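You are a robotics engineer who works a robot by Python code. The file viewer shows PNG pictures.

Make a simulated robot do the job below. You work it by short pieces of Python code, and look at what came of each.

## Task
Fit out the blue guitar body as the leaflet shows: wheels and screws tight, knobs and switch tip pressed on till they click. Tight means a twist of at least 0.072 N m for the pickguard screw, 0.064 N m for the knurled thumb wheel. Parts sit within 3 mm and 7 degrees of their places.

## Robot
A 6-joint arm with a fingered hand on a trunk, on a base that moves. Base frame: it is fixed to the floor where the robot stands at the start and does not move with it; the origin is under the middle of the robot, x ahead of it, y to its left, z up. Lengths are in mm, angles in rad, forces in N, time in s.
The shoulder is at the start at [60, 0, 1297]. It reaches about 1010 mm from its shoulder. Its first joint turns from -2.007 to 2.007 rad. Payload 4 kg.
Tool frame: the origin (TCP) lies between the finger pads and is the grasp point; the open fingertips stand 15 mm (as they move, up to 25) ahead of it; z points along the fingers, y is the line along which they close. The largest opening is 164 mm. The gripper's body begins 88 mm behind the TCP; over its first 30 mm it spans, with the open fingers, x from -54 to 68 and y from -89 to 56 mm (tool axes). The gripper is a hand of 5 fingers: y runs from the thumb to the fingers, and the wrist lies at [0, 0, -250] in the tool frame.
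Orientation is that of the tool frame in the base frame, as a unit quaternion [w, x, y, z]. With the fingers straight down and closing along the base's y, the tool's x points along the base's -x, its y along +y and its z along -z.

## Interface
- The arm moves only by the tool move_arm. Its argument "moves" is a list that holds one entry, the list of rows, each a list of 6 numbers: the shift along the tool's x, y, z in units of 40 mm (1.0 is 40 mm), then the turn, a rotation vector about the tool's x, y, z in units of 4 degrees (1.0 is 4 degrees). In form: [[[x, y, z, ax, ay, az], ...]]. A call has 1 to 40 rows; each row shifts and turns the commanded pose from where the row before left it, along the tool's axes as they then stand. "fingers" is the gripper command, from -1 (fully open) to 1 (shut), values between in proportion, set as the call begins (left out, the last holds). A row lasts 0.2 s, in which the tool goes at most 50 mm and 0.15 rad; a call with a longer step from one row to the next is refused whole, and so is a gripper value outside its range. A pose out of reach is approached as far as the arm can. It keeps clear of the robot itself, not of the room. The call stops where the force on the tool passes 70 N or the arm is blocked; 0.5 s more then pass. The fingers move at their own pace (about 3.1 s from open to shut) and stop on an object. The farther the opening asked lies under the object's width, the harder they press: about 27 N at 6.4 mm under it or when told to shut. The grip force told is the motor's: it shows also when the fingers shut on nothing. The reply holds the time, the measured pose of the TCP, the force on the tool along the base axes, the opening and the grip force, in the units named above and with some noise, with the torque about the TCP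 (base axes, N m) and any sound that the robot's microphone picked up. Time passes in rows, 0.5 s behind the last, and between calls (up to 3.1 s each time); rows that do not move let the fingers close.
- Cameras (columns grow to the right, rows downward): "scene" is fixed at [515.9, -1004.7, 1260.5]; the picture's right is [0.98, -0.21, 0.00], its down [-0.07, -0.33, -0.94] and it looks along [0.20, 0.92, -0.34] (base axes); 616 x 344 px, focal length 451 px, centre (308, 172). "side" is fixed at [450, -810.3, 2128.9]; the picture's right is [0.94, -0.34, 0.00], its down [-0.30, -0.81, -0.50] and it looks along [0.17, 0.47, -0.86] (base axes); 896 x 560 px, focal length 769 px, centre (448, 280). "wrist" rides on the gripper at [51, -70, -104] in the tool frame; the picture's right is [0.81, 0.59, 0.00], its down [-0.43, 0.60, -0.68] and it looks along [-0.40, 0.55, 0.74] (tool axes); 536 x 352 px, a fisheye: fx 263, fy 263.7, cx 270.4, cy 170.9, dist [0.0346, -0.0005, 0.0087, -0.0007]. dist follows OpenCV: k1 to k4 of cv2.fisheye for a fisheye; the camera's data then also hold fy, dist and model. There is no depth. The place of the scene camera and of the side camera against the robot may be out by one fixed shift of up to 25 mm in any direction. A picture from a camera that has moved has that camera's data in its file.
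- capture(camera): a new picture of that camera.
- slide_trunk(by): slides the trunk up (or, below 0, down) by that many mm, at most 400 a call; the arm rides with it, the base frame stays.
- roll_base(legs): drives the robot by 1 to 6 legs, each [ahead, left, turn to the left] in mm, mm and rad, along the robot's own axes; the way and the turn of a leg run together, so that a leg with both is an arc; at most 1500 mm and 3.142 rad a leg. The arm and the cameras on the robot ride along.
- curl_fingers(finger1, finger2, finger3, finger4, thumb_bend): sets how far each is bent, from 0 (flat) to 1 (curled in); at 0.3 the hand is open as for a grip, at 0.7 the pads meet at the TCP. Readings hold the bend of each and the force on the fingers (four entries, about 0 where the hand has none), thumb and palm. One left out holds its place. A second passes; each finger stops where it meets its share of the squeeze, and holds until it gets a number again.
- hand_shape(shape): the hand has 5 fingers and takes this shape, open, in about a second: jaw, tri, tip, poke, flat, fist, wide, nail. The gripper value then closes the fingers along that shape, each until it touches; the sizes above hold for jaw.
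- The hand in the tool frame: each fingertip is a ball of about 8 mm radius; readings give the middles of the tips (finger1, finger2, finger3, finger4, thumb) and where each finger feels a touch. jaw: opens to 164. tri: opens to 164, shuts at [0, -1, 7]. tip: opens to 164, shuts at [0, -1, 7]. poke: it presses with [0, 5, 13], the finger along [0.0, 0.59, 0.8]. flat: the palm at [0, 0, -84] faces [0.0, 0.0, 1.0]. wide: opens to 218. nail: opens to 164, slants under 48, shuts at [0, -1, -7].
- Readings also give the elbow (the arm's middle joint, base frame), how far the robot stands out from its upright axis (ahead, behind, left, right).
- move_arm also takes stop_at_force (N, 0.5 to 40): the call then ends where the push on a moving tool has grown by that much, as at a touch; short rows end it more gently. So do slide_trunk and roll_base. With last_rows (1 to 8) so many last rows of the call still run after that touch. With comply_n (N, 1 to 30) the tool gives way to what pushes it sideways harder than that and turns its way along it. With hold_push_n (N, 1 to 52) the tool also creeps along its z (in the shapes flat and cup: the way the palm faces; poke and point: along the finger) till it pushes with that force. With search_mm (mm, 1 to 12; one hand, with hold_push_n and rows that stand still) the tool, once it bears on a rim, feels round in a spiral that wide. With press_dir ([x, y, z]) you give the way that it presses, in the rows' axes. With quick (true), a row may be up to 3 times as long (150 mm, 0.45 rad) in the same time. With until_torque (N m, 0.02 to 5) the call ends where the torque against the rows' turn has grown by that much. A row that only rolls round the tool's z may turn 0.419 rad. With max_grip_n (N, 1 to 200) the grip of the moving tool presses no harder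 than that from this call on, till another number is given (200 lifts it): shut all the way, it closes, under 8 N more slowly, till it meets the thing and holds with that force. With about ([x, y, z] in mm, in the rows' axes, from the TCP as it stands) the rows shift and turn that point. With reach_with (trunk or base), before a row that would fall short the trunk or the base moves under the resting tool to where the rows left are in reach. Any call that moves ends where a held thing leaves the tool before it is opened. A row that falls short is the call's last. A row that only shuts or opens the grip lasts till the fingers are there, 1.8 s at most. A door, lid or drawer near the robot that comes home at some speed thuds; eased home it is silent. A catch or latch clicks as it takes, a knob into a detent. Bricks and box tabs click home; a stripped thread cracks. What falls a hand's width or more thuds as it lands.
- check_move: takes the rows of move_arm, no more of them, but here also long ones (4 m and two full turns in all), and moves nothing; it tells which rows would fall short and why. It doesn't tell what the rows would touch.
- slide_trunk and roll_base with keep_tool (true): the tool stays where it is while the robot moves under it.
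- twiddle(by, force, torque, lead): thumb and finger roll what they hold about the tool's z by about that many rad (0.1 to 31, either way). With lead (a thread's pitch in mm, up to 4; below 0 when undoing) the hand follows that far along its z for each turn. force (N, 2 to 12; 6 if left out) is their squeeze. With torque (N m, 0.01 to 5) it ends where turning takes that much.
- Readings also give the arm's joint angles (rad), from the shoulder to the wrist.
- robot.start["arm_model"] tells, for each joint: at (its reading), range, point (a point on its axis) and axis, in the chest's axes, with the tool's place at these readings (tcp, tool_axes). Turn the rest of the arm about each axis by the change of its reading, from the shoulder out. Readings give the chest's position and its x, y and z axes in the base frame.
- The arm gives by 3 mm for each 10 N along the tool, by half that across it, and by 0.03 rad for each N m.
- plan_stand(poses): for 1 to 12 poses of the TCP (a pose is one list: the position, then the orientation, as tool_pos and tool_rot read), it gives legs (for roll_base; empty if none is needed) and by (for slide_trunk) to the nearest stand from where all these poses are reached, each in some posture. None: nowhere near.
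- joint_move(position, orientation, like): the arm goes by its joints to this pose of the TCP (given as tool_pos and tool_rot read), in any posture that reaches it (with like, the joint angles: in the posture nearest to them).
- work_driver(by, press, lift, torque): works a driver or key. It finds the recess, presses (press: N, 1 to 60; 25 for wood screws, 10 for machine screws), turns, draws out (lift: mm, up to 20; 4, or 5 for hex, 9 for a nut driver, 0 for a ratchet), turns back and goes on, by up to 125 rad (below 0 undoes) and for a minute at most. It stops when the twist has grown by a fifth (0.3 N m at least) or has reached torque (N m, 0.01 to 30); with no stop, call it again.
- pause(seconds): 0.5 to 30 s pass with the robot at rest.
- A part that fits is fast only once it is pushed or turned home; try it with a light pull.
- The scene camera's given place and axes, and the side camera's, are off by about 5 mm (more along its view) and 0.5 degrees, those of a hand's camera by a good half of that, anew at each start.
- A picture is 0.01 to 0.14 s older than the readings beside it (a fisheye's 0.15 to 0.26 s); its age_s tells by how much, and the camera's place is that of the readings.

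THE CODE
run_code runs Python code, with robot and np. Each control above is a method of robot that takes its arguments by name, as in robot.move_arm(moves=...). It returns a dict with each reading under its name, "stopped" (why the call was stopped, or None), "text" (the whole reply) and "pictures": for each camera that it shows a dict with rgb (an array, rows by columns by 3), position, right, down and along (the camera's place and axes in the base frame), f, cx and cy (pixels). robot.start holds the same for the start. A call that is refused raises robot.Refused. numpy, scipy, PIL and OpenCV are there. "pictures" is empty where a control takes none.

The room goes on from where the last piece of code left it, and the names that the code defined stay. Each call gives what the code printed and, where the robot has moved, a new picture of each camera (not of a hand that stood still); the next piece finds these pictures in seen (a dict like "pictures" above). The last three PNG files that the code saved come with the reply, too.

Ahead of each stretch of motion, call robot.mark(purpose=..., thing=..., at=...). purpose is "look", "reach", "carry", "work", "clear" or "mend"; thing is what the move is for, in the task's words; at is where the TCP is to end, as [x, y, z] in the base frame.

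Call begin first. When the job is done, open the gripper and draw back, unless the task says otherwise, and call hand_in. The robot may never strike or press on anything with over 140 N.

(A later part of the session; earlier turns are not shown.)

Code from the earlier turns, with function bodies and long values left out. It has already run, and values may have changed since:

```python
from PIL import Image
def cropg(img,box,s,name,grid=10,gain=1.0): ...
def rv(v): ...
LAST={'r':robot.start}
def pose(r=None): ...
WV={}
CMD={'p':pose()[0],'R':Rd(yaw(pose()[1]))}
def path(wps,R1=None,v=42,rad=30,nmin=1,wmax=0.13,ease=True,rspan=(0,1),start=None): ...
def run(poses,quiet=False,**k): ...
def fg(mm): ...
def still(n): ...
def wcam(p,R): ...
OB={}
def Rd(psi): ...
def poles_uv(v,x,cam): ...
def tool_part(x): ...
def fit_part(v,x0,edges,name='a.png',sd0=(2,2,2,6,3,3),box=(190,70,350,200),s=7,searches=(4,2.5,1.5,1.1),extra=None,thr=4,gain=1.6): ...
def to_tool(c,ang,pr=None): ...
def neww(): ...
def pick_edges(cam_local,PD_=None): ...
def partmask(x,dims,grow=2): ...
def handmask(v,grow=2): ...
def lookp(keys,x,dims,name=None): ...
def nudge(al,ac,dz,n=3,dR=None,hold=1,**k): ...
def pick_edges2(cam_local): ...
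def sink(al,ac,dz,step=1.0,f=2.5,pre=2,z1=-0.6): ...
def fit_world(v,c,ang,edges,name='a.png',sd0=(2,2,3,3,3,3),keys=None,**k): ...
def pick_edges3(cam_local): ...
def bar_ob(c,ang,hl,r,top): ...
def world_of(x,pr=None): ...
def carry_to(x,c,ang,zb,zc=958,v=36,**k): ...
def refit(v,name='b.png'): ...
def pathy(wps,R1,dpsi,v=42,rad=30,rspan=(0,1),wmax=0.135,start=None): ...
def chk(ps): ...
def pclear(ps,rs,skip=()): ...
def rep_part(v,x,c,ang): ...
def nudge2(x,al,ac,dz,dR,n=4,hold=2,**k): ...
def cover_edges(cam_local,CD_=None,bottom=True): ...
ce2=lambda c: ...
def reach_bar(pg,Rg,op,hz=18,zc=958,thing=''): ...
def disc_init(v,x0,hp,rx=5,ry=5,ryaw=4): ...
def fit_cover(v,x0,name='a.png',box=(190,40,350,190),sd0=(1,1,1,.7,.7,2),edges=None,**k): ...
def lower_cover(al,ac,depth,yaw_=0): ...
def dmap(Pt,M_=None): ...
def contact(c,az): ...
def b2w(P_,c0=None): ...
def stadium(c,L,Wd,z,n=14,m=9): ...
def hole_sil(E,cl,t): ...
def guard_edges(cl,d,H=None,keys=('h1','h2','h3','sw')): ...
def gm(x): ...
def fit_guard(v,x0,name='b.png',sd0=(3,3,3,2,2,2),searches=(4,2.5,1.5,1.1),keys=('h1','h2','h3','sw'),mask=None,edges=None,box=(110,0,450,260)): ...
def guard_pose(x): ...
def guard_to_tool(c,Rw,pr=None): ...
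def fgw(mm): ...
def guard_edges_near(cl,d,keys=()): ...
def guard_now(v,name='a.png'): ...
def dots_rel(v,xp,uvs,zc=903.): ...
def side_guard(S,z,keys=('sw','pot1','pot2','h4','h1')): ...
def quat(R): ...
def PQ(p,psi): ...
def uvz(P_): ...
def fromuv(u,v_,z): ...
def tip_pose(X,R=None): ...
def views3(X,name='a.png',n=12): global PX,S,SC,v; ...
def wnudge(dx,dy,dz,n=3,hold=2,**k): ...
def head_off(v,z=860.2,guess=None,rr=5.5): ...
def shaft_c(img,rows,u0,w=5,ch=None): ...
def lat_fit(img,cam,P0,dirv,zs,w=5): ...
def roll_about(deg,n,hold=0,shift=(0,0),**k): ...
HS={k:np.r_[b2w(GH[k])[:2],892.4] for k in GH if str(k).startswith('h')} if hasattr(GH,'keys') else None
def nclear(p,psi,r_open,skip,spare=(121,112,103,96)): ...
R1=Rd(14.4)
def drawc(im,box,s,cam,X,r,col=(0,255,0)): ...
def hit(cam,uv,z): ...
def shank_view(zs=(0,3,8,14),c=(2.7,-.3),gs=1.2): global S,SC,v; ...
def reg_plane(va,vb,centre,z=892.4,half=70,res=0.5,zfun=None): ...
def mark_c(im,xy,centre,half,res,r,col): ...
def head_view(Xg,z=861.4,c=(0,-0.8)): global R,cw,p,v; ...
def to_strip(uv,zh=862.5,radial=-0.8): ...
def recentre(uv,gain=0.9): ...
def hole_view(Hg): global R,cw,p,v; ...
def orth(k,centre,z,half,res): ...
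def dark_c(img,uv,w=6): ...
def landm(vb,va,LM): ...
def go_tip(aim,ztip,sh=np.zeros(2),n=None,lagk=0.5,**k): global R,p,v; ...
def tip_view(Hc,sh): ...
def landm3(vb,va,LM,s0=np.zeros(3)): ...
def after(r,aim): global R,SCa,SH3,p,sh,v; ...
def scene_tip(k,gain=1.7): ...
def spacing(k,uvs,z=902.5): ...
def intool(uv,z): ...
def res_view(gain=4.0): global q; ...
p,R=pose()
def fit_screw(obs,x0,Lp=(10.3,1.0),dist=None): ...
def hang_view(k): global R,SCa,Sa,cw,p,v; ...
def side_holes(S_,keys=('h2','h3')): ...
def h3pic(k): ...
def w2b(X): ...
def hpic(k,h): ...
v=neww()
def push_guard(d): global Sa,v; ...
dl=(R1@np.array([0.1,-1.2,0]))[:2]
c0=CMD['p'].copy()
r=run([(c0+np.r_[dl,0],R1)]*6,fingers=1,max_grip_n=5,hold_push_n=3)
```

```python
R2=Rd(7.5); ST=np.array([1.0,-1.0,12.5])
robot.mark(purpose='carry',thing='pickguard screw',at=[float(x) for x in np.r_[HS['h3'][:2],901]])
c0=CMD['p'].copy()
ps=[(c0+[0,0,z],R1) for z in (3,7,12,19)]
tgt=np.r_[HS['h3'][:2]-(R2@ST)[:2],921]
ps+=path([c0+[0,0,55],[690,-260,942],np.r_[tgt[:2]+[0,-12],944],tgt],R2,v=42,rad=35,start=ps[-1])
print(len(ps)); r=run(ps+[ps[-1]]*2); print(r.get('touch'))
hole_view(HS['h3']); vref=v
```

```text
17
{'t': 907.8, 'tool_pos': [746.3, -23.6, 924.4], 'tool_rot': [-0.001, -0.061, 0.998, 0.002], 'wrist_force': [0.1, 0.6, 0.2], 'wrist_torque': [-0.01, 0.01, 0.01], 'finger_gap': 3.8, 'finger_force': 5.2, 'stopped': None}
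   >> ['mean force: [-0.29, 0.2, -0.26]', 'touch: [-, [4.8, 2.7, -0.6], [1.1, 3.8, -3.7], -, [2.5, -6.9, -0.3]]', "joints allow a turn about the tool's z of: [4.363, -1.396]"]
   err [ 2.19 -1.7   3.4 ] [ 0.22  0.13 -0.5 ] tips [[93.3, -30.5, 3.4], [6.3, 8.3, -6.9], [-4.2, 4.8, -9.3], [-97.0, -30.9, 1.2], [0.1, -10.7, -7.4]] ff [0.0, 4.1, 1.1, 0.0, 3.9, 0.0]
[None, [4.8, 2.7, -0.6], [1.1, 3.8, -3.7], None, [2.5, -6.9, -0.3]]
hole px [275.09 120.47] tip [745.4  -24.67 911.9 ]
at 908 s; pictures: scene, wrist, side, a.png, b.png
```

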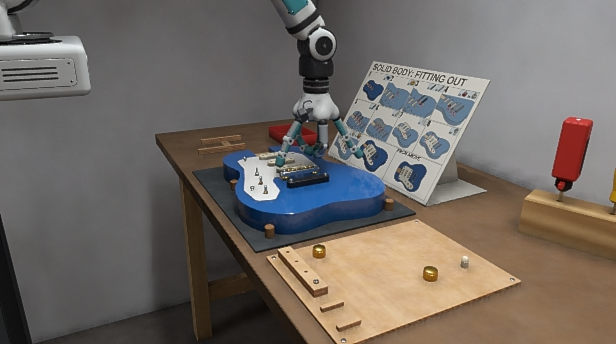

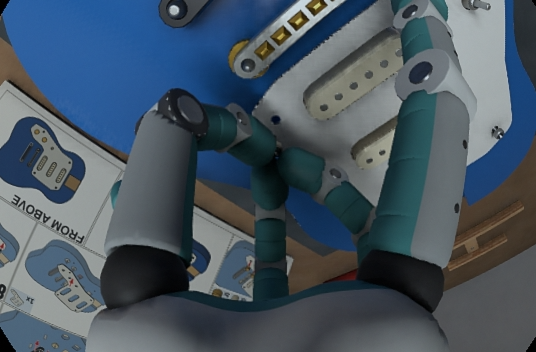

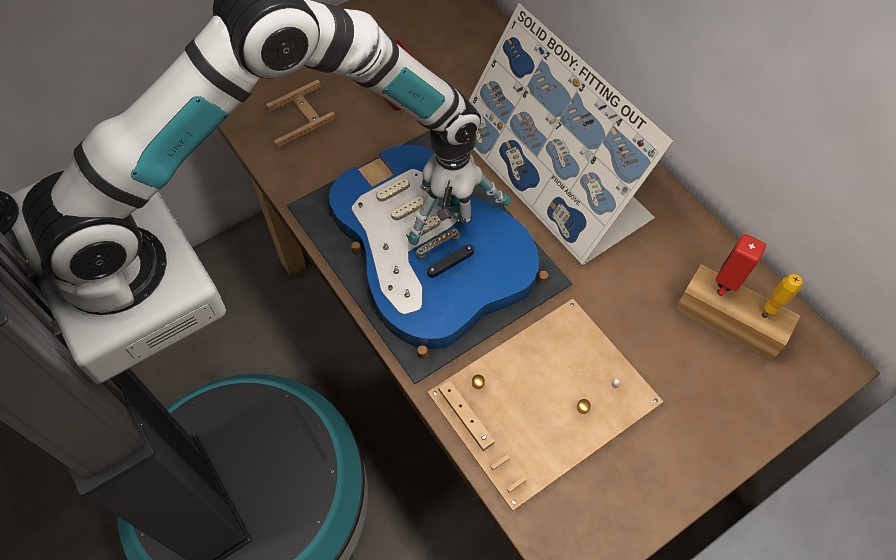

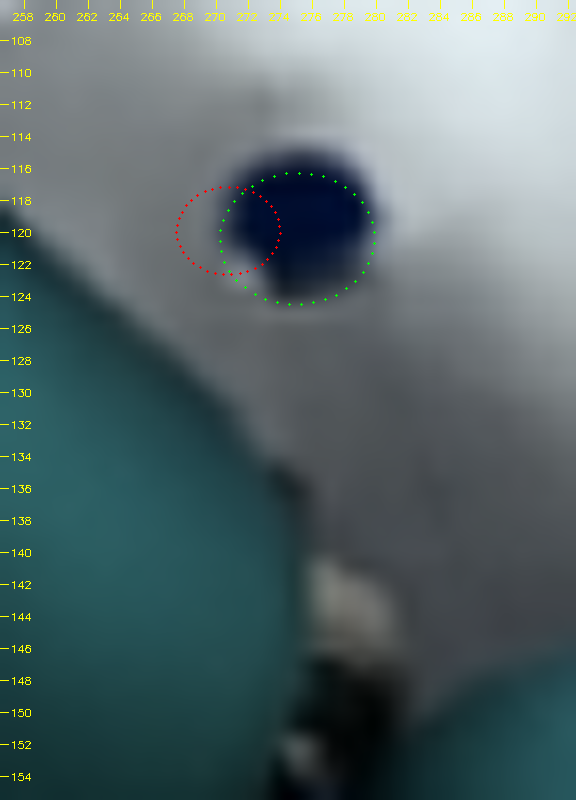

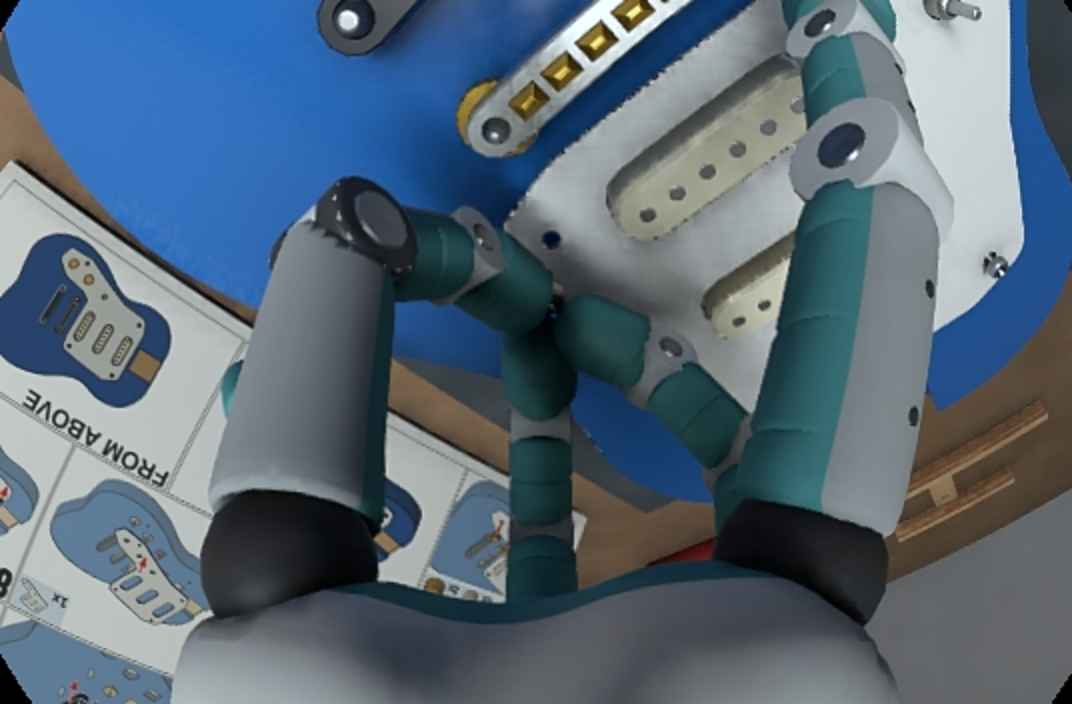

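```python
shank_view(zs=(0,6,12.5),c=(2.7,-1.0),gs=1.7)
cw=wcam(p,R)
im=cropg(WV[v]['f32'],(262,110,292,162),18,None,grid=2,gain=2.6); box=(262,110)
drawc(im,box,18,cw,p+R@[2.7,-1,12.5],2.1,(255,0,0)); drawc(im,box,18,cw,p+R@[2.9,-1.2,1.5],4.75,(0,255,0))
Image.fromarray(im).save('b.png')
print(p,R@np.array([2.7,-1,0]))
```

```text
[313.6  160.44] [450.34 212.95] [273.41 135.22] [746.3 -23.6 924.4] [-2.56 -1.32  0.  ]
at 908 s; pictures: a.png, b.png
```

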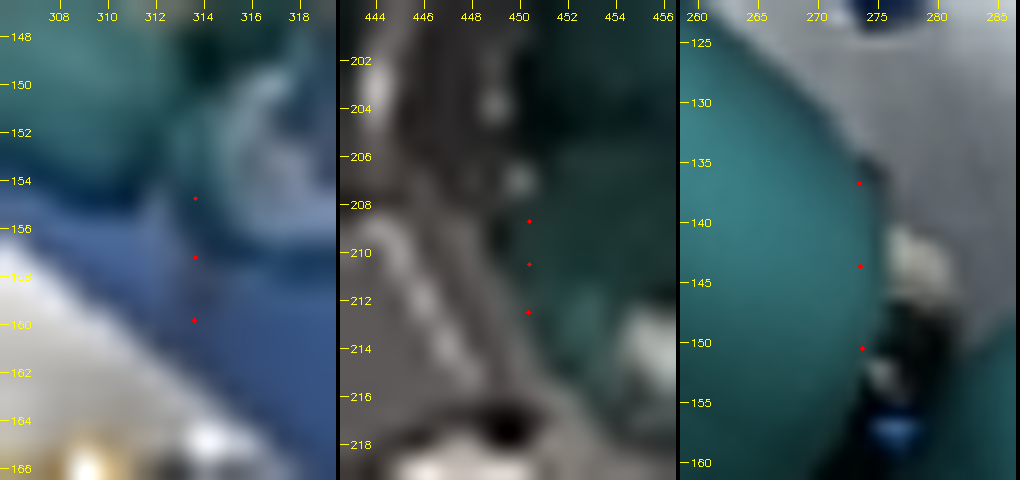

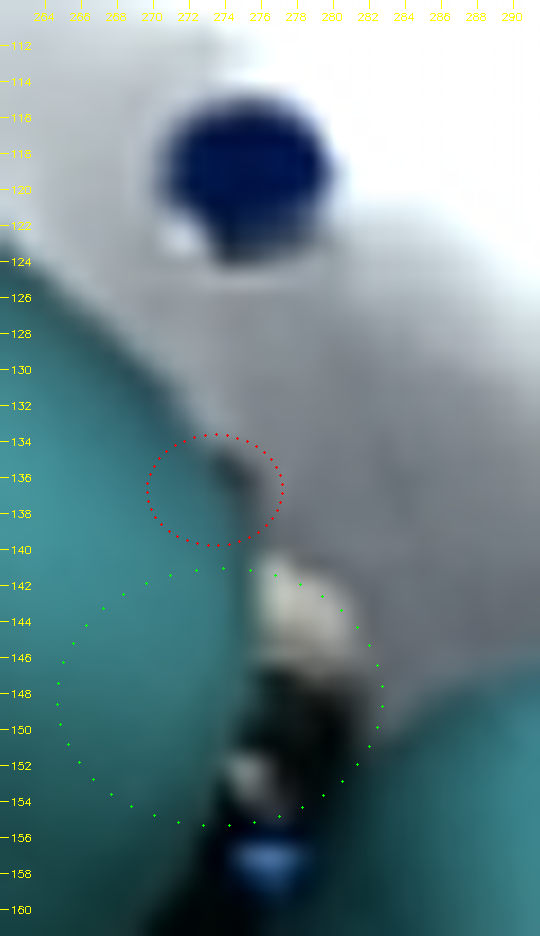

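```python
ST=np.array([2.2,-1.1,12.3]); print(cw.proj(p+R@ST))
Hc=hit(cw,(275.2,119.7),892.4); T_=p+R@ST; print(Hc,T_,Hc-T_)
# landmarks for tracking: pole pieces of cover 3, post top, the hole
LM3=[((324,107.5),903),((339,97),903),((354,86),903),((369,75),903),((384,64),903),((369.5,160.5),903),((382.5,152.5),903),((275.2,119.3),892.0)]
SH3=np.zeros(3)
dl=(Hc-T_)[:2]*0.9; dz=895.6-T_[2]; c0=CMD['p'].copy()
ps=[(c0+np.r_[dl*min(1,(i+1)/2),dz*f],R2) for i,f in enumerate((.25,.55,.8,.95,1,1,1))]
r=run(ps); after(r,Hc[:2])
cw=wcam(p,R); box=(258,118,292,162); im=cropg(WV[v]['f32'],box,18,None,grid=2,gain=2.6); drawc(im,box,18,cw,Hc-SH3,3); drawc(im,box,18,cw,p+R@ST,2.1,(255,0,0)); Image.fromarray(im).save('a.png')
```

```text
[272.61 137.28]
[742.92 -23.49 892.4 ] [744.22 -24.91 912.1 ] [ -1.3    1.43 -19.7 ]
{'t': 909.3, 'tool_pos': [744.1, -23.2, 906.2], 'tool_rot': [-0.001, -0.061, 0.998, 0.002], 'wrist_force': [0.8, -0.3, -0.5], 'wrist_torque': [0.0, 0.0, -0.02], 'finger_gap': 3.8, 'finger_force': 4.8, 'stopped': None}
   >> ['mean force: [-0.05, -0.02, -0.34]', 'touch: [-, [4.9, 2.6, -1.3], [1.1, 4.2, -3.7], -, [2.7, -5.3, -0.1]]', "joints allow a turn about the tool's z of: [4.363, -1.396]"]
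   err [ 1.16 -2.58  1.7 ] [ 0.22  0.13 -0.5 ] tips [[93.3, -30.5, 3.4], [6.3, 8.3, -6.9], [-4.2, 4.8, -9.3], [-97.0, -30.9, 1.2], [0.1, -10.7, -7.4]] ff [0.0, 4.3, 1.2, 0.0, 3.8, 0.0]
[None, [4.9, 2.6, -1.3], [1.1, 4.2, -3.7], None, [2.7, -5.3, -0.1]] [-0.05, -0.02, -0.34]
shift [-0.18 -1.18  1.01] true tip [741.84 -25.69 894.91] tip-aim [-1.08 -2.2 ] lag [ 1.16 -2.58  1.7 ] last res [-0.21  0.11]
at 909 s; pictures: scene, wrist, side, a.png
```

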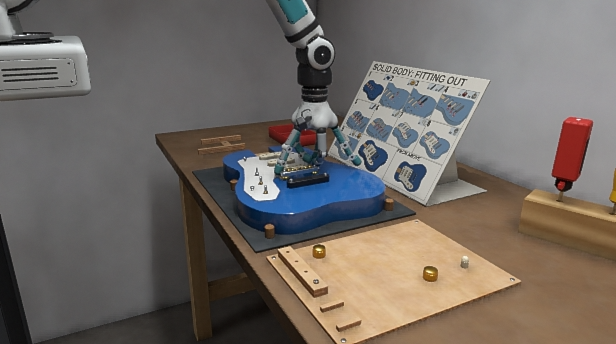

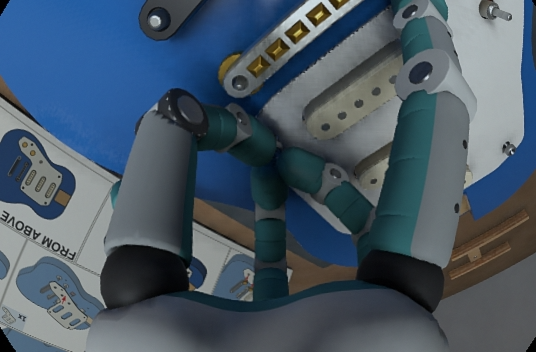

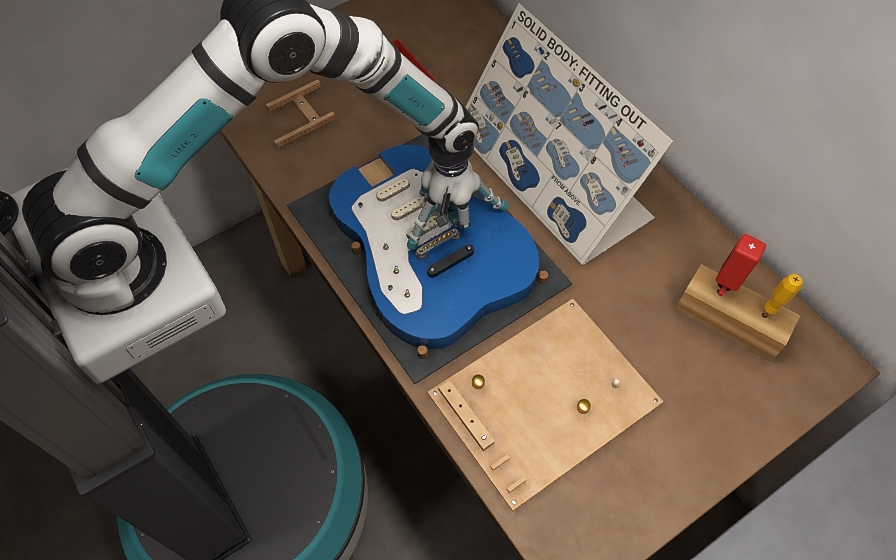

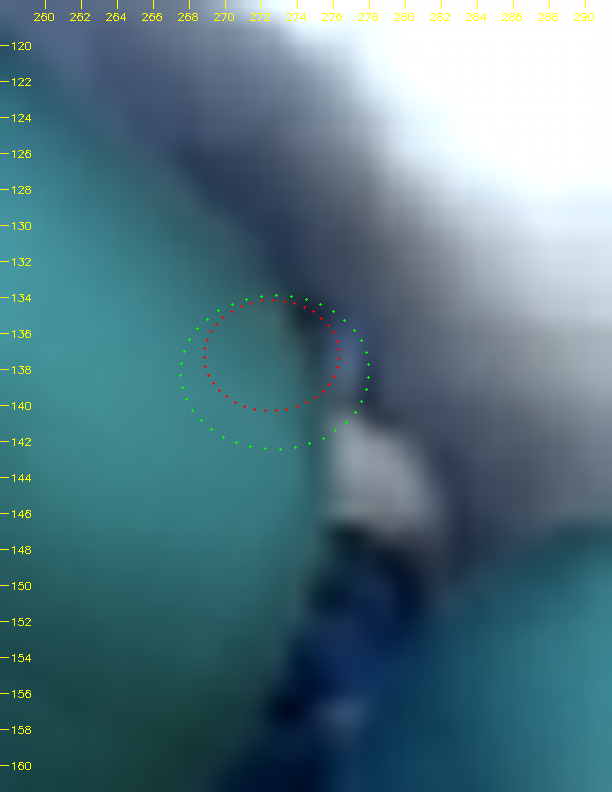

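```python
def tipv():
    cw=wcam(p,R); box=(258,118,292,162); im=cropg(WV[v]['f32'],box,18,None,grid=2,gain=2.6); im0=im.copy(); drawc(im,box,18,cw,Hc-SH3,3); drawc(im,box,18,cw,p+R@ST,2.1,(255,0,0)); Image.fromarray(np.hstack([im,im0])).save('a.png')
c0=CMD['p'].copy(); d=np.array([0.95,1.9,-1.6])
r=run([(c0+d*f,R2) for f in (.6,1,1,1)],stop_at_force=1.8); after(r,Hc[:2]); tipv()
```

```text
{'t': 910.3, 'tool_pos': [745.0, -19.8, 904.3], 'tool_rot': [-0.001, -0.061, 0.998, 0.002], 'wrist_force': [0.2, -0.1, -0.5], 'wrist_torque': [0.0, 0.03, 0.04], 'finger_gap': 3.8, 'finger_force': 4.9, 'stopped': None}
   >> ['mean force: [-0.09, 0.34, -0.19]', 'touch: [-, [4.6, 3.0, -0.2], [1.6, 3.3, -4.4], -, [1.9, -5.8, -0.1]]', "joints allow a turn about the tool's z of: [4.363, -1.396]"]
   err [ 1.11 -1.08  1.4 ] [ 0.22  0.13 -0.5 ] tips [[93.3, -30.5, 3.4], [6.3, 8.3, -6.9], [-4.2, 4.8, -9.3], [-97.0, -30.9, 1.2], [0.1, -10.7, -7.4]] ff [0.1, 4.3, 1.1, 0.0, 4.0, 0.0]
[None, [4.6, 3.0, -0.2], [1.6, 3.3, -4.4], None, [1.9, -5.8, -0.1]] [-0.09, 0.34, -0.19]
shift [-0.55 -2.18  1.84] true tip [742.38 -23.29 893.84] tip-aim [-0.55  0.2 ] lag [ 1.11 -1.08  1.4 ] last res [-4.49  1.47]
at 910 s; pictures: scene, wrist, side, a.png
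```

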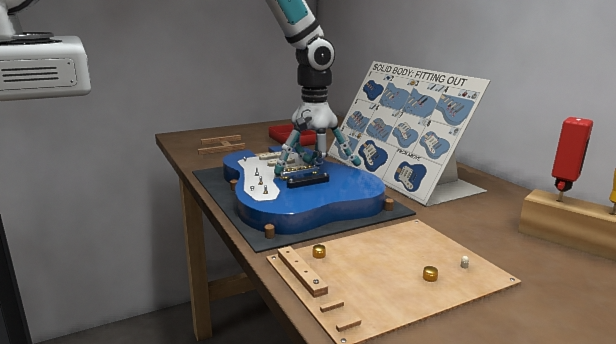

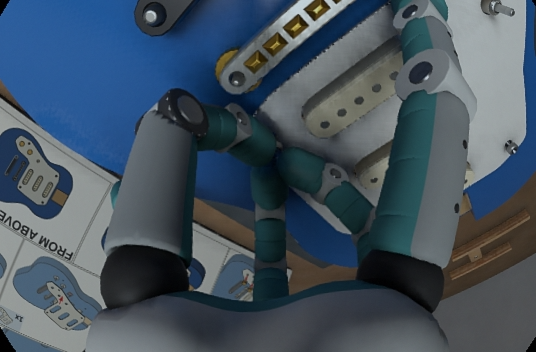

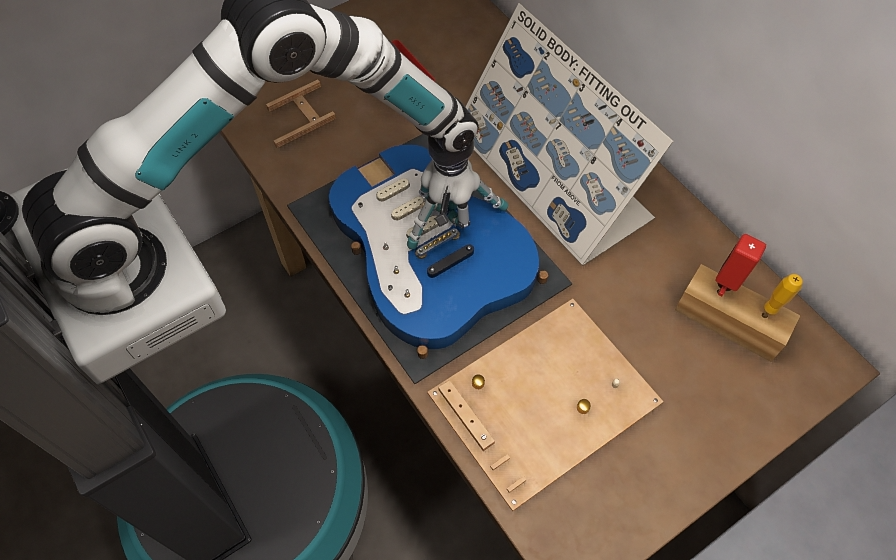

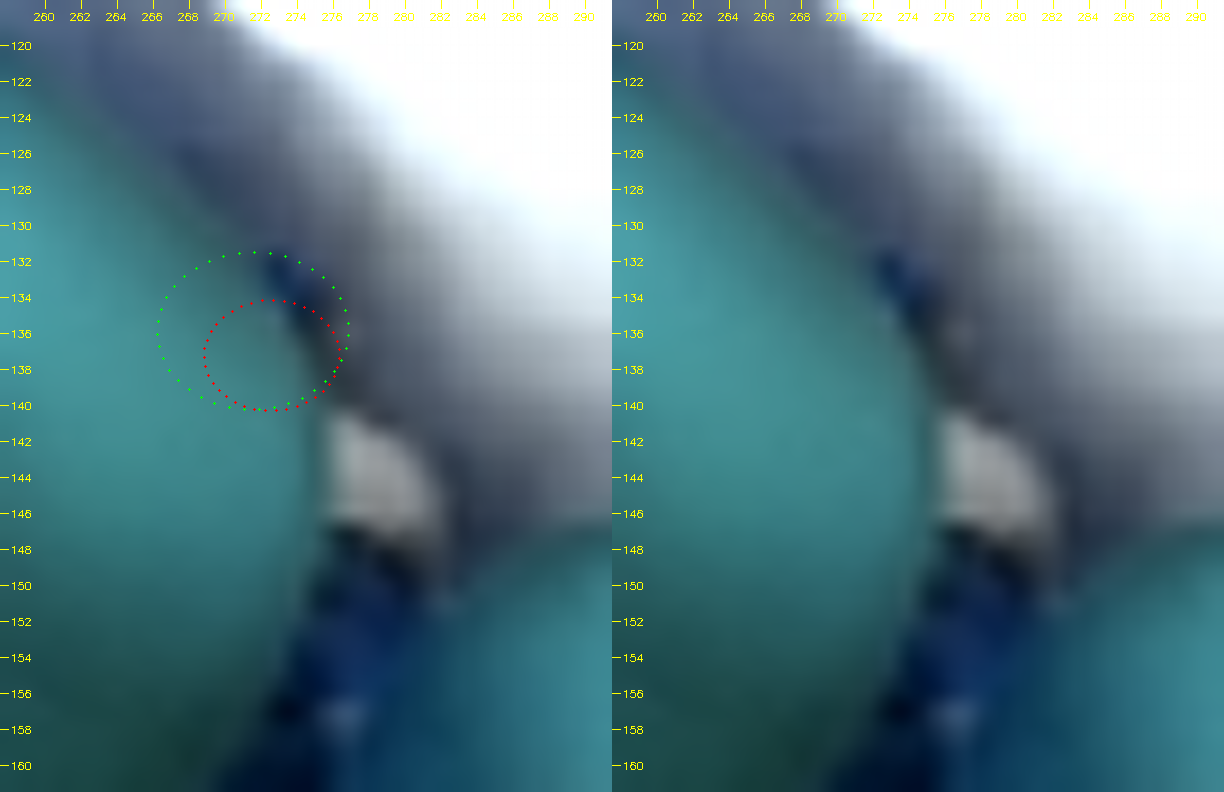

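```python
c0=CMD['p'].copy(); dxy=np.array([0.5,-0.1])
r=run([(c0+np.r_[dxy,-z],R2) for z in (0.6,1.6,2.8,4.0,5.0,5.0)],stop_at_force=1.7); after(r,Hc[:2]); tipv()
```

```text
{'t': 911.8, 'tool_pos': [744.6, -20.6, 902.6], 'tool_rot': [-0.004, -0.062, 0.998, 0.001], 'wrist_force': [0.0, 0.7, 1.1], 'wrist_torque': [-0.04, 0.11, -0.01], 'finger_gap': 3.5, 'finger_force': 4.9, 'stopped': "stopped in row 5: the force on the tool changed by as much as was asked; the commanded pose now lies on the row's line, as far along as the tool got"}
   >> ['touch: [[93.9, -30.2, 8.8], [5.5, 2.4, -1.3], [0.9, 3.4, -2.8], -, [2.8, -5.7, -0.6]]', "joints allow a turn about the tool's z of: [4.363, -1.396]", "stopped in row 5: the force on the tool changed by as much as was asked; the commanded pose now lies on the row's line, as far along as the tool got"]
   err [0. 0. 0.] [ 0.08  0.46 -0.39] tips [[93.3, -30.5, 3.4], [6.3, 8.3, -6.9], [-5.2, 5.1, -8.2], [-97.0, -30.9, 1.2], [0.1, -10.7, -7.4]] ff [1.0, 4.4, 0.6, 0.0, 4.3, 0.1]
[[93.9, -30.2, 8.8], [5.5, 2.4, -1.3], [0.9, 3.4, -2.8], None, [2.8, -5.7, -0.6]] None
shift [ 0.98 -1.16  0.24] true tip [743.43 -23.1  890.55] tip-aim [0.51 0.39] lag [0. 0. 0.] last res [0.06 2.51]
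at 912 s; pictures: scene, wrist, side, a.png
```

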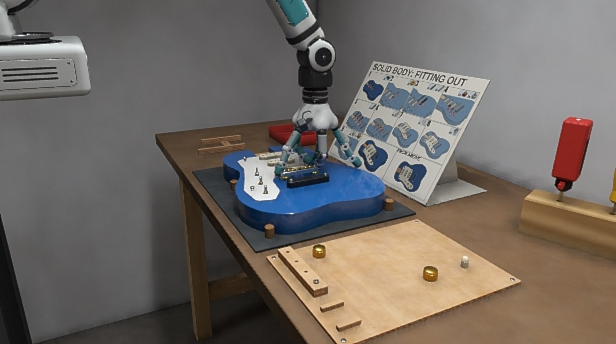

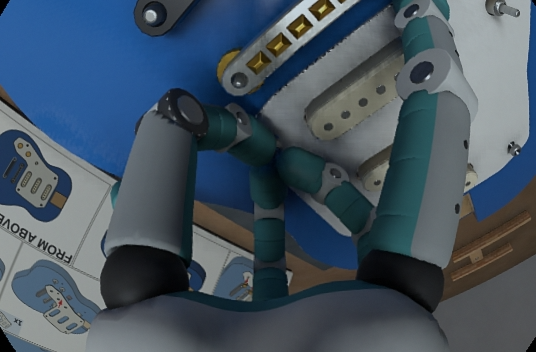

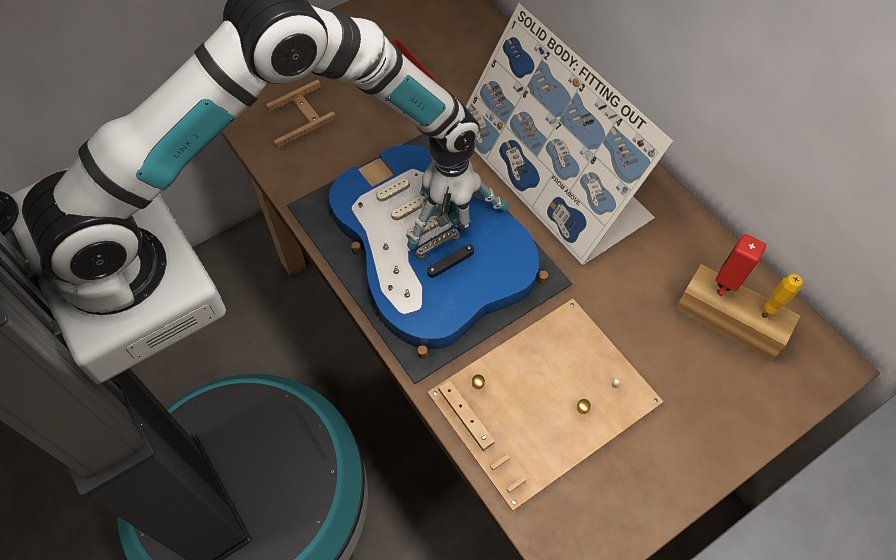

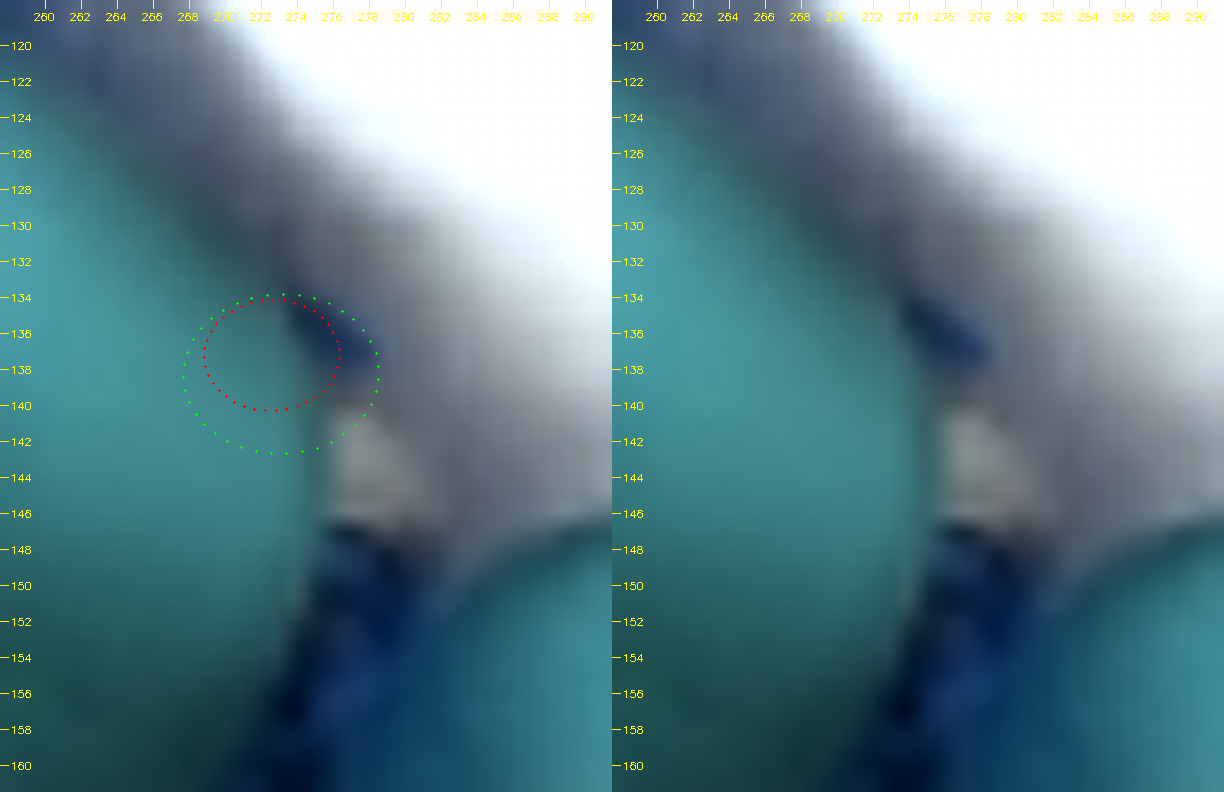

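```python
c0=CMD['p'].copy(); Ra=CMD['R'].copy(); Xt=c0+Ra@ST; ax=np.array([-0.43,0.9,0]); ps=[]
for th,dz in ((0.7,0.3),(1.4,1.2),(1.7,2.2),(1.7,2.8),(1.7,2.8)):
    Ri=rv(ax*np.radians(th))@Ra; ps.append((Xt+[-0.3,-0.2,-dz]-Ri@ST,Ri))
r=run(ps,stop_at_force=2.0); after(r,Hc[:2]); tipv()
```

```text
{'t': 913.4, 'tool_pos': [745.5, -19.6, 897.6], 'tool_rot': [-0.011, -0.062, 0.998, -0.004], 'wrist_force': [-1.6, 0.4, 0.2], 'wrist_torque': [0.01, -0.02, -0.02], 'finger_gap': 3.2, 'finger_force': 4.9, 'stopped': "stopped in row 5: the force on the tool changed by as much as was asked; the commanded pose now lies on the row's line, as far along as the tool got"}
   >> ['touch: [-, [4.8, 2.9, -1.3], [1.4, 4.2, -3.3], -, [3.6, -6.2, -0.4]]', "joints allow a turn about the tool's z of: [4.363, -1.396]", "stopped in row 5: the force on the tool changed by as much as was asked; the commanded pose now lies on the row's line, as far along as the tool got"]
   err [0. 0. 0.] [-0.54  1.23 -0.39] tips [[94.5, -30.3, 1.5], [6.5, 8.1, -6.8], [-5.2, 5.1, -8.2], [-101.6, -33.1, -2.8], [0.1, -10.7, -7.4]] ff [0.3, 4.8, 1.5, 0.1, 3.2, 0.0]
[None, [4.8, 2.9, -1.3], [1.4, 4.2, -3.3], None, [3.6, -6.2, -0.4]] None
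shift [ 0.32 -1.32  1.77] true tip [743.51 -22.4  887.13] tip-aim [0.58 1.09] lag [0. 0. 0.] last res [-8.64  3.74]
at 913 s; pictures: scene, wrist, side, a.png
```

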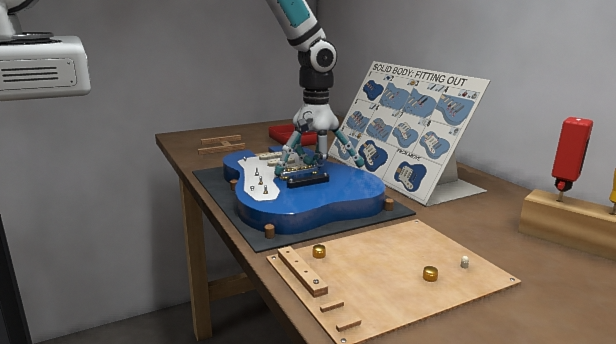

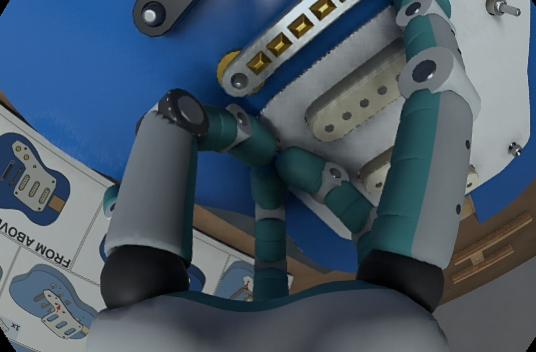

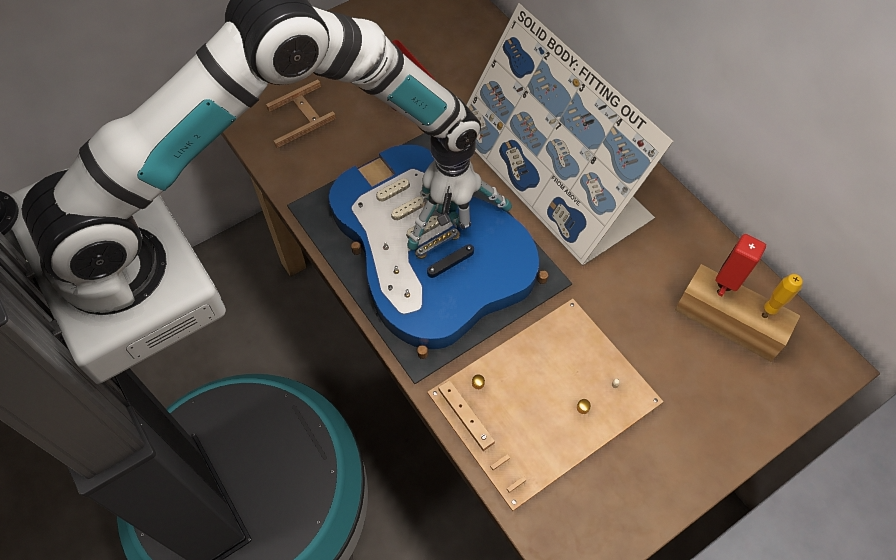

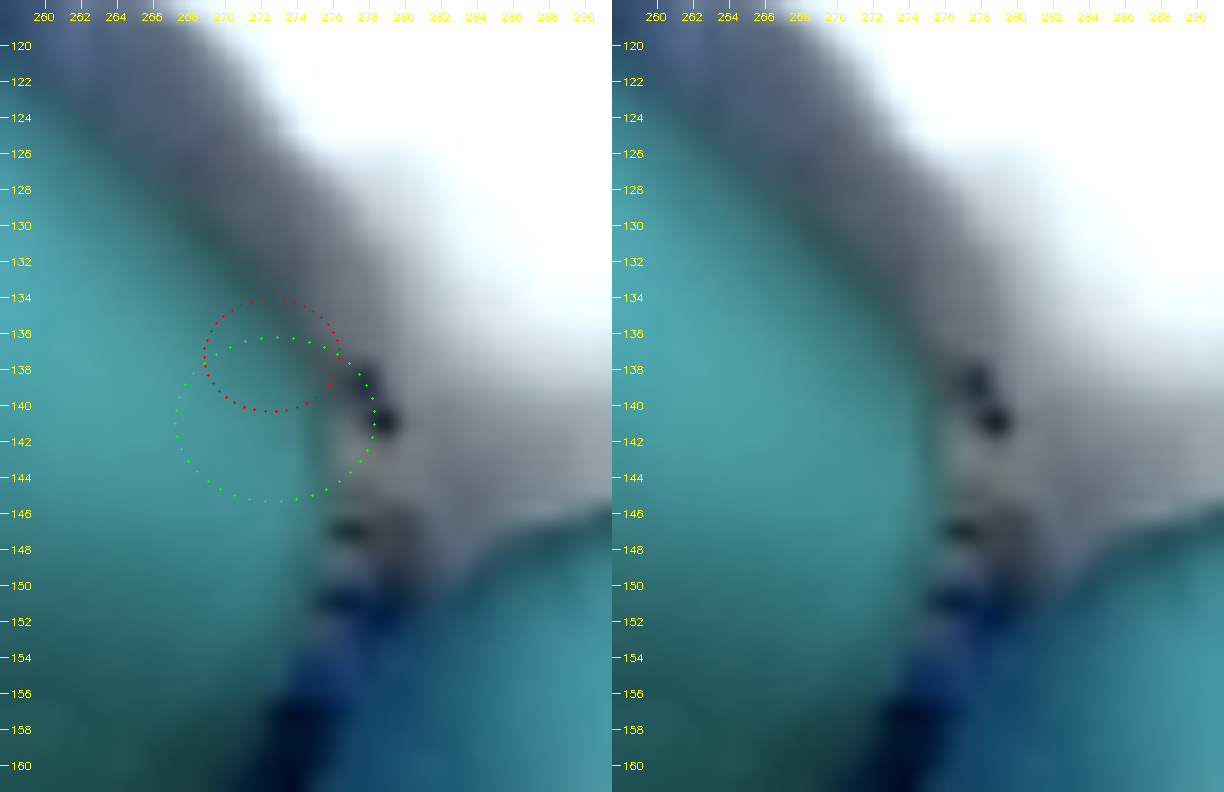

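```python
robot.mark(purpose='clear',thing='pickguard screw',at=[745,-21,940])
c0=CMD['p'].copy(); Ra=CMD['R'].copy(); dxy=np.array([-0.4,-0.4])
ps=[(c0+np.r_[dxy,0],Ra)]*3+[(c0+np.r_[dxy,z],Ra) for z in (2,6,13,24)]
r=run(ps,fingers=fg(15),max_grip_n=200); print(r.get('touch'))
p,R=pose(); v=neww(); cw=wcam(p,R); uv=cw.proj(HS['h3']+[0,0,5]).astype(int)
cropg(WV[v]['f32'],(uv[0]-20,uv[1]-20,uv[0]+20,uv[1]+20),16,'a.png',grid=4,gain=1.7)
```

```text
{'t': 916.1, 'tool_pos': [746.8, -20.9, 923.3], 'tool_rot': [-0.01, -0.062, 0.998, -0.004], 'wrist_force': [0.1, 0.8, -0.3], 'wrist_torque': [0.0, -0.03, -0.03], 'finger_gap': 15.0, 'finger_force': 0.1, 'stopped': None}
   >> ["joints allow a turn about the tool's z of: [4.363, -1.396]"]
   err [ 1.7 -0.9  1.7] [-0.53  1.11 -0.39] tips [[112.5, -36.0, -11.1], [9.6, 12.5, -6.2], [-8.4, 11.8, -8.1], [-113.1, -35.6, -10.4], [-0.2, -15.2, -7.6]] ff [0.0, 0.0, 0.0, 0.0, 0.0, 0.0]
None
at 916 s; pictures: scene, wrist, side, a.png
```

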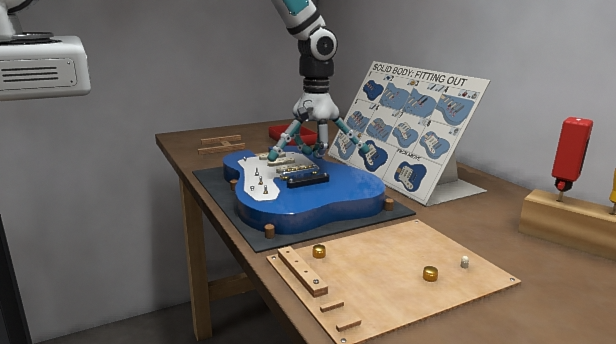

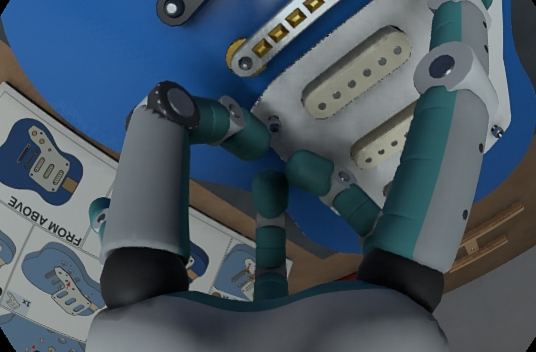

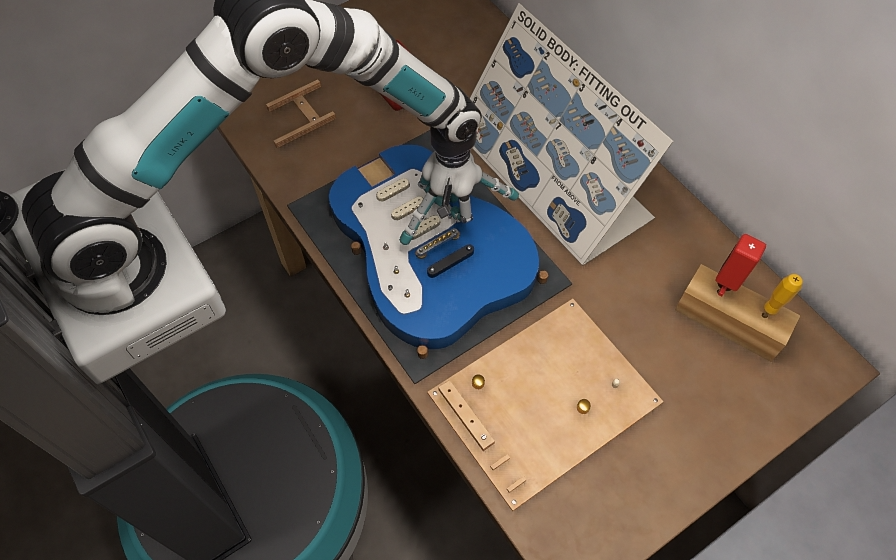

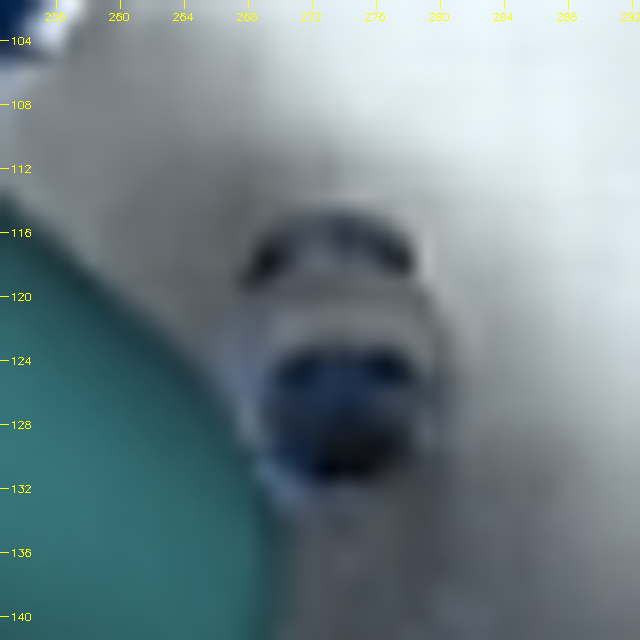

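```python
OB['sc3']=[(HS['h3'][:2].copy(),HS['h3'][:2].copy(),4.8,902.)]
CMD['R']=rv(ax*np.radians(1.7))@R2; CMD['p']=pose()[0]+[-0.5,0.3,-0.5]
s4=np.array([650.0,-440.6]); HOFF=np.array([2.4,-0.6,0])
tgt=np.r_[s4-(R1@HOFF)[:2],867.5]
robot.mark(purpose='reach',thing='pickguard screw',at=[float(x) for x in np.r_[tgt[:2],860]])
ps=path([[742,-35,944],[680,-290,942],np.r_[tgt[:2]+[0,8],900],tgt],R1,v=42,rad=45)
print(len(ps))
r=run(ps+[ps[-1]]*2,fingers=fg(17.5))
head_view(s4,z=862.3,c=HOFF[:2])
```

```text
14
{'t': 920.3, 'tool_pos': [649.3, -437.3, 863.7], 'tool_rot': [0.004, -0.121, 0.993, 0.002], 'wrist_force': [0.6, 0.6, -0.1], 'wrist_torque': [0.03, -0.01, 0.02], 'finger_gap': 17.6, 'finger_force': 0.1, 'stopped': None}
   >> ['mean force: [-0.2, -0.15, 0.0]', "joints allow a turn about the tool's z of: [5.411, -0.524]"]
   err [-2.88  2.12 -3.8 ] [ 0.28 -0.43 -0.51] tips [[112.3, -36.8, -10.6], [9.8, 14.2, -8.2], [-9.1, 14.6, -8.4], [-113.1, -35.6, -10.4], [0.0, -15.6, -8.2]] ff [0.1, 0.0, 0.0, 0.0, 0.1, 0.1]
centre px [273.64 149.69]
at 920 s; pictures: scene, wrist, side, a.png
```

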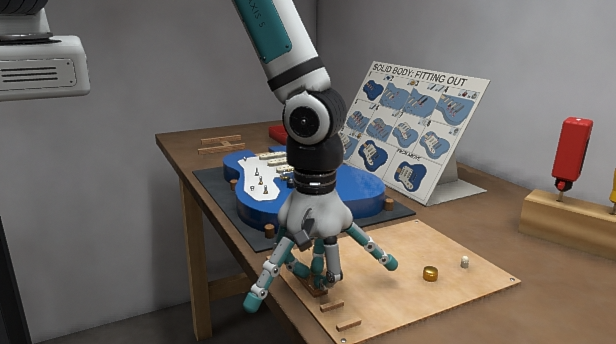

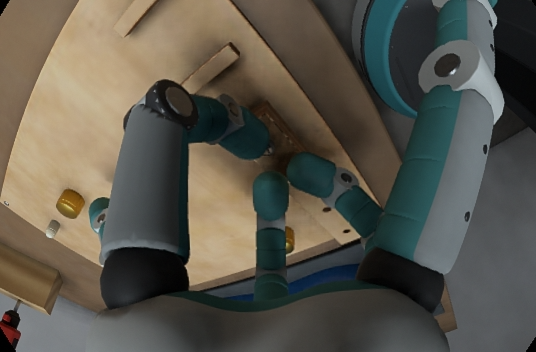

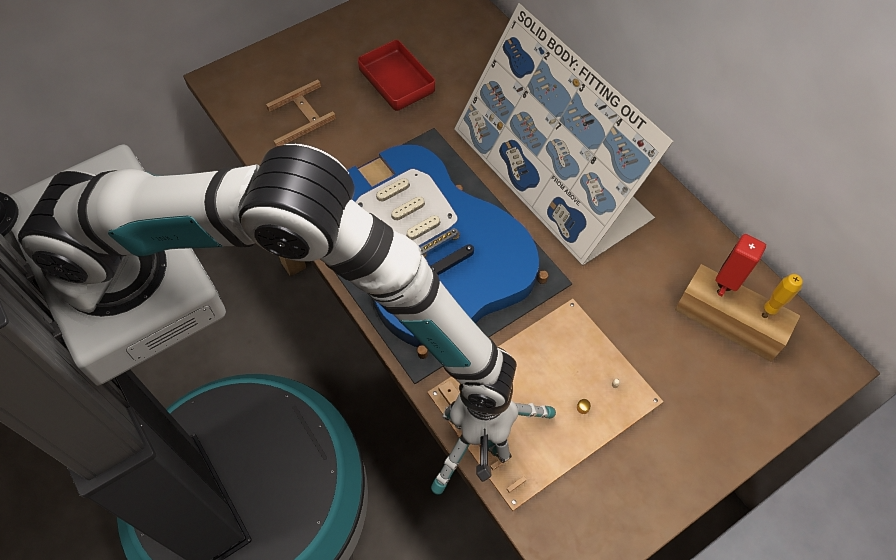

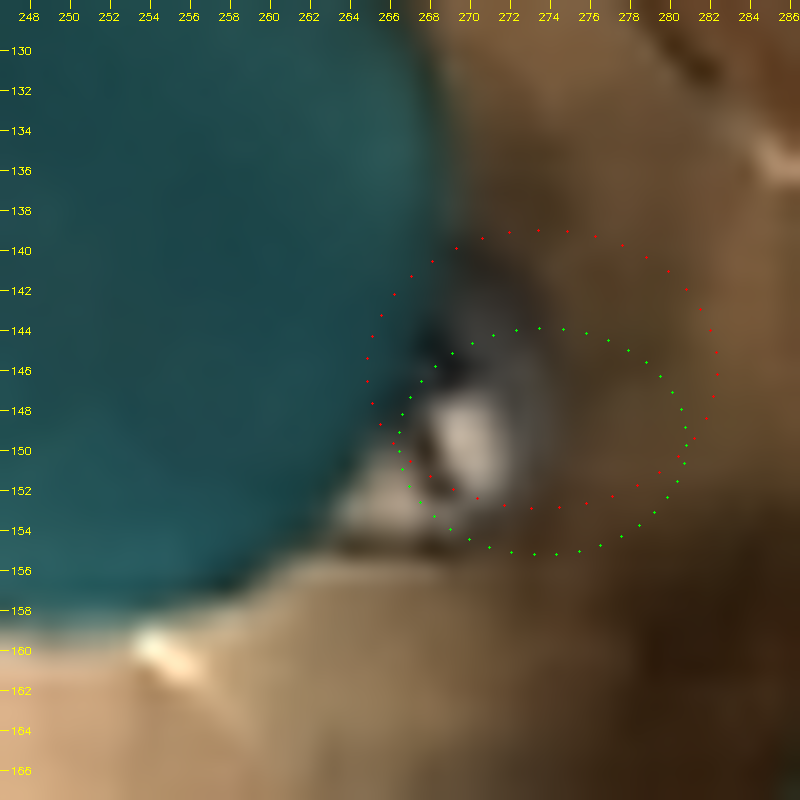

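```python
X=hit(cw,(266.2,149.8),862.3); dl=(X-(p+R@HOFF))[:2]; print(X,dl); dl*=0.85
c0=CMD['p'].copy()
ps=[(c0+np.r_[dl*f,-z],CMD['R']) for f,z in ((.6,0.5),(1,1.5),(1,2.8))]
run(ps,quiet=True); r=run(still(3),hold_push_n=3); print(r.get('touch')); head_view(X,z=pose()[0][2]+2.8,c=HOFF[:2])
```

```text
[ 650.78 -439.87  862.3 ] [ 3.66 -1.41]
{'t': 922.3, 'tool_pos': [652.1, -440.1, 860.1], 'tool_rot': [0.004, -0.121, 0.993, 0.001], 'wrist_force': [-0.1, -0.6, 2.4], 'wrist_torque': [0.01, 0.03, 0.01], 'finger_gap': 18.3, 'finger_force': 0.0, 'stopped': None}
   >> ['mean force: [0.01, -0.17, 1.62]', 'touch: [-, [10.5, 12.6, -0.1], -, -, [0.4, -16.0, 0.1]]', "joints allow a turn about the tool's z of: [5.411, -0.524]"]
   err [0. 0. 0.] [ 0.17 -0.44 -0.51] tips [[112.3, -36.8, -10.6], [9.6, 13.6, -8.7], [-9.1, 14.6, -8.4], [-113.1, -35.6, -10.4], [0.0, -15.6, -8.2]] ff [0.1, 1.6, 0.1, 0.0, 1.4, 0.1]
[None, [10.5, 12.6, -0.1], None, None, [0.4, -16.0, 0.1]]
centre px [273.68 154.76]
at 922 s; pictures: scene, wrist, side, a.png
```

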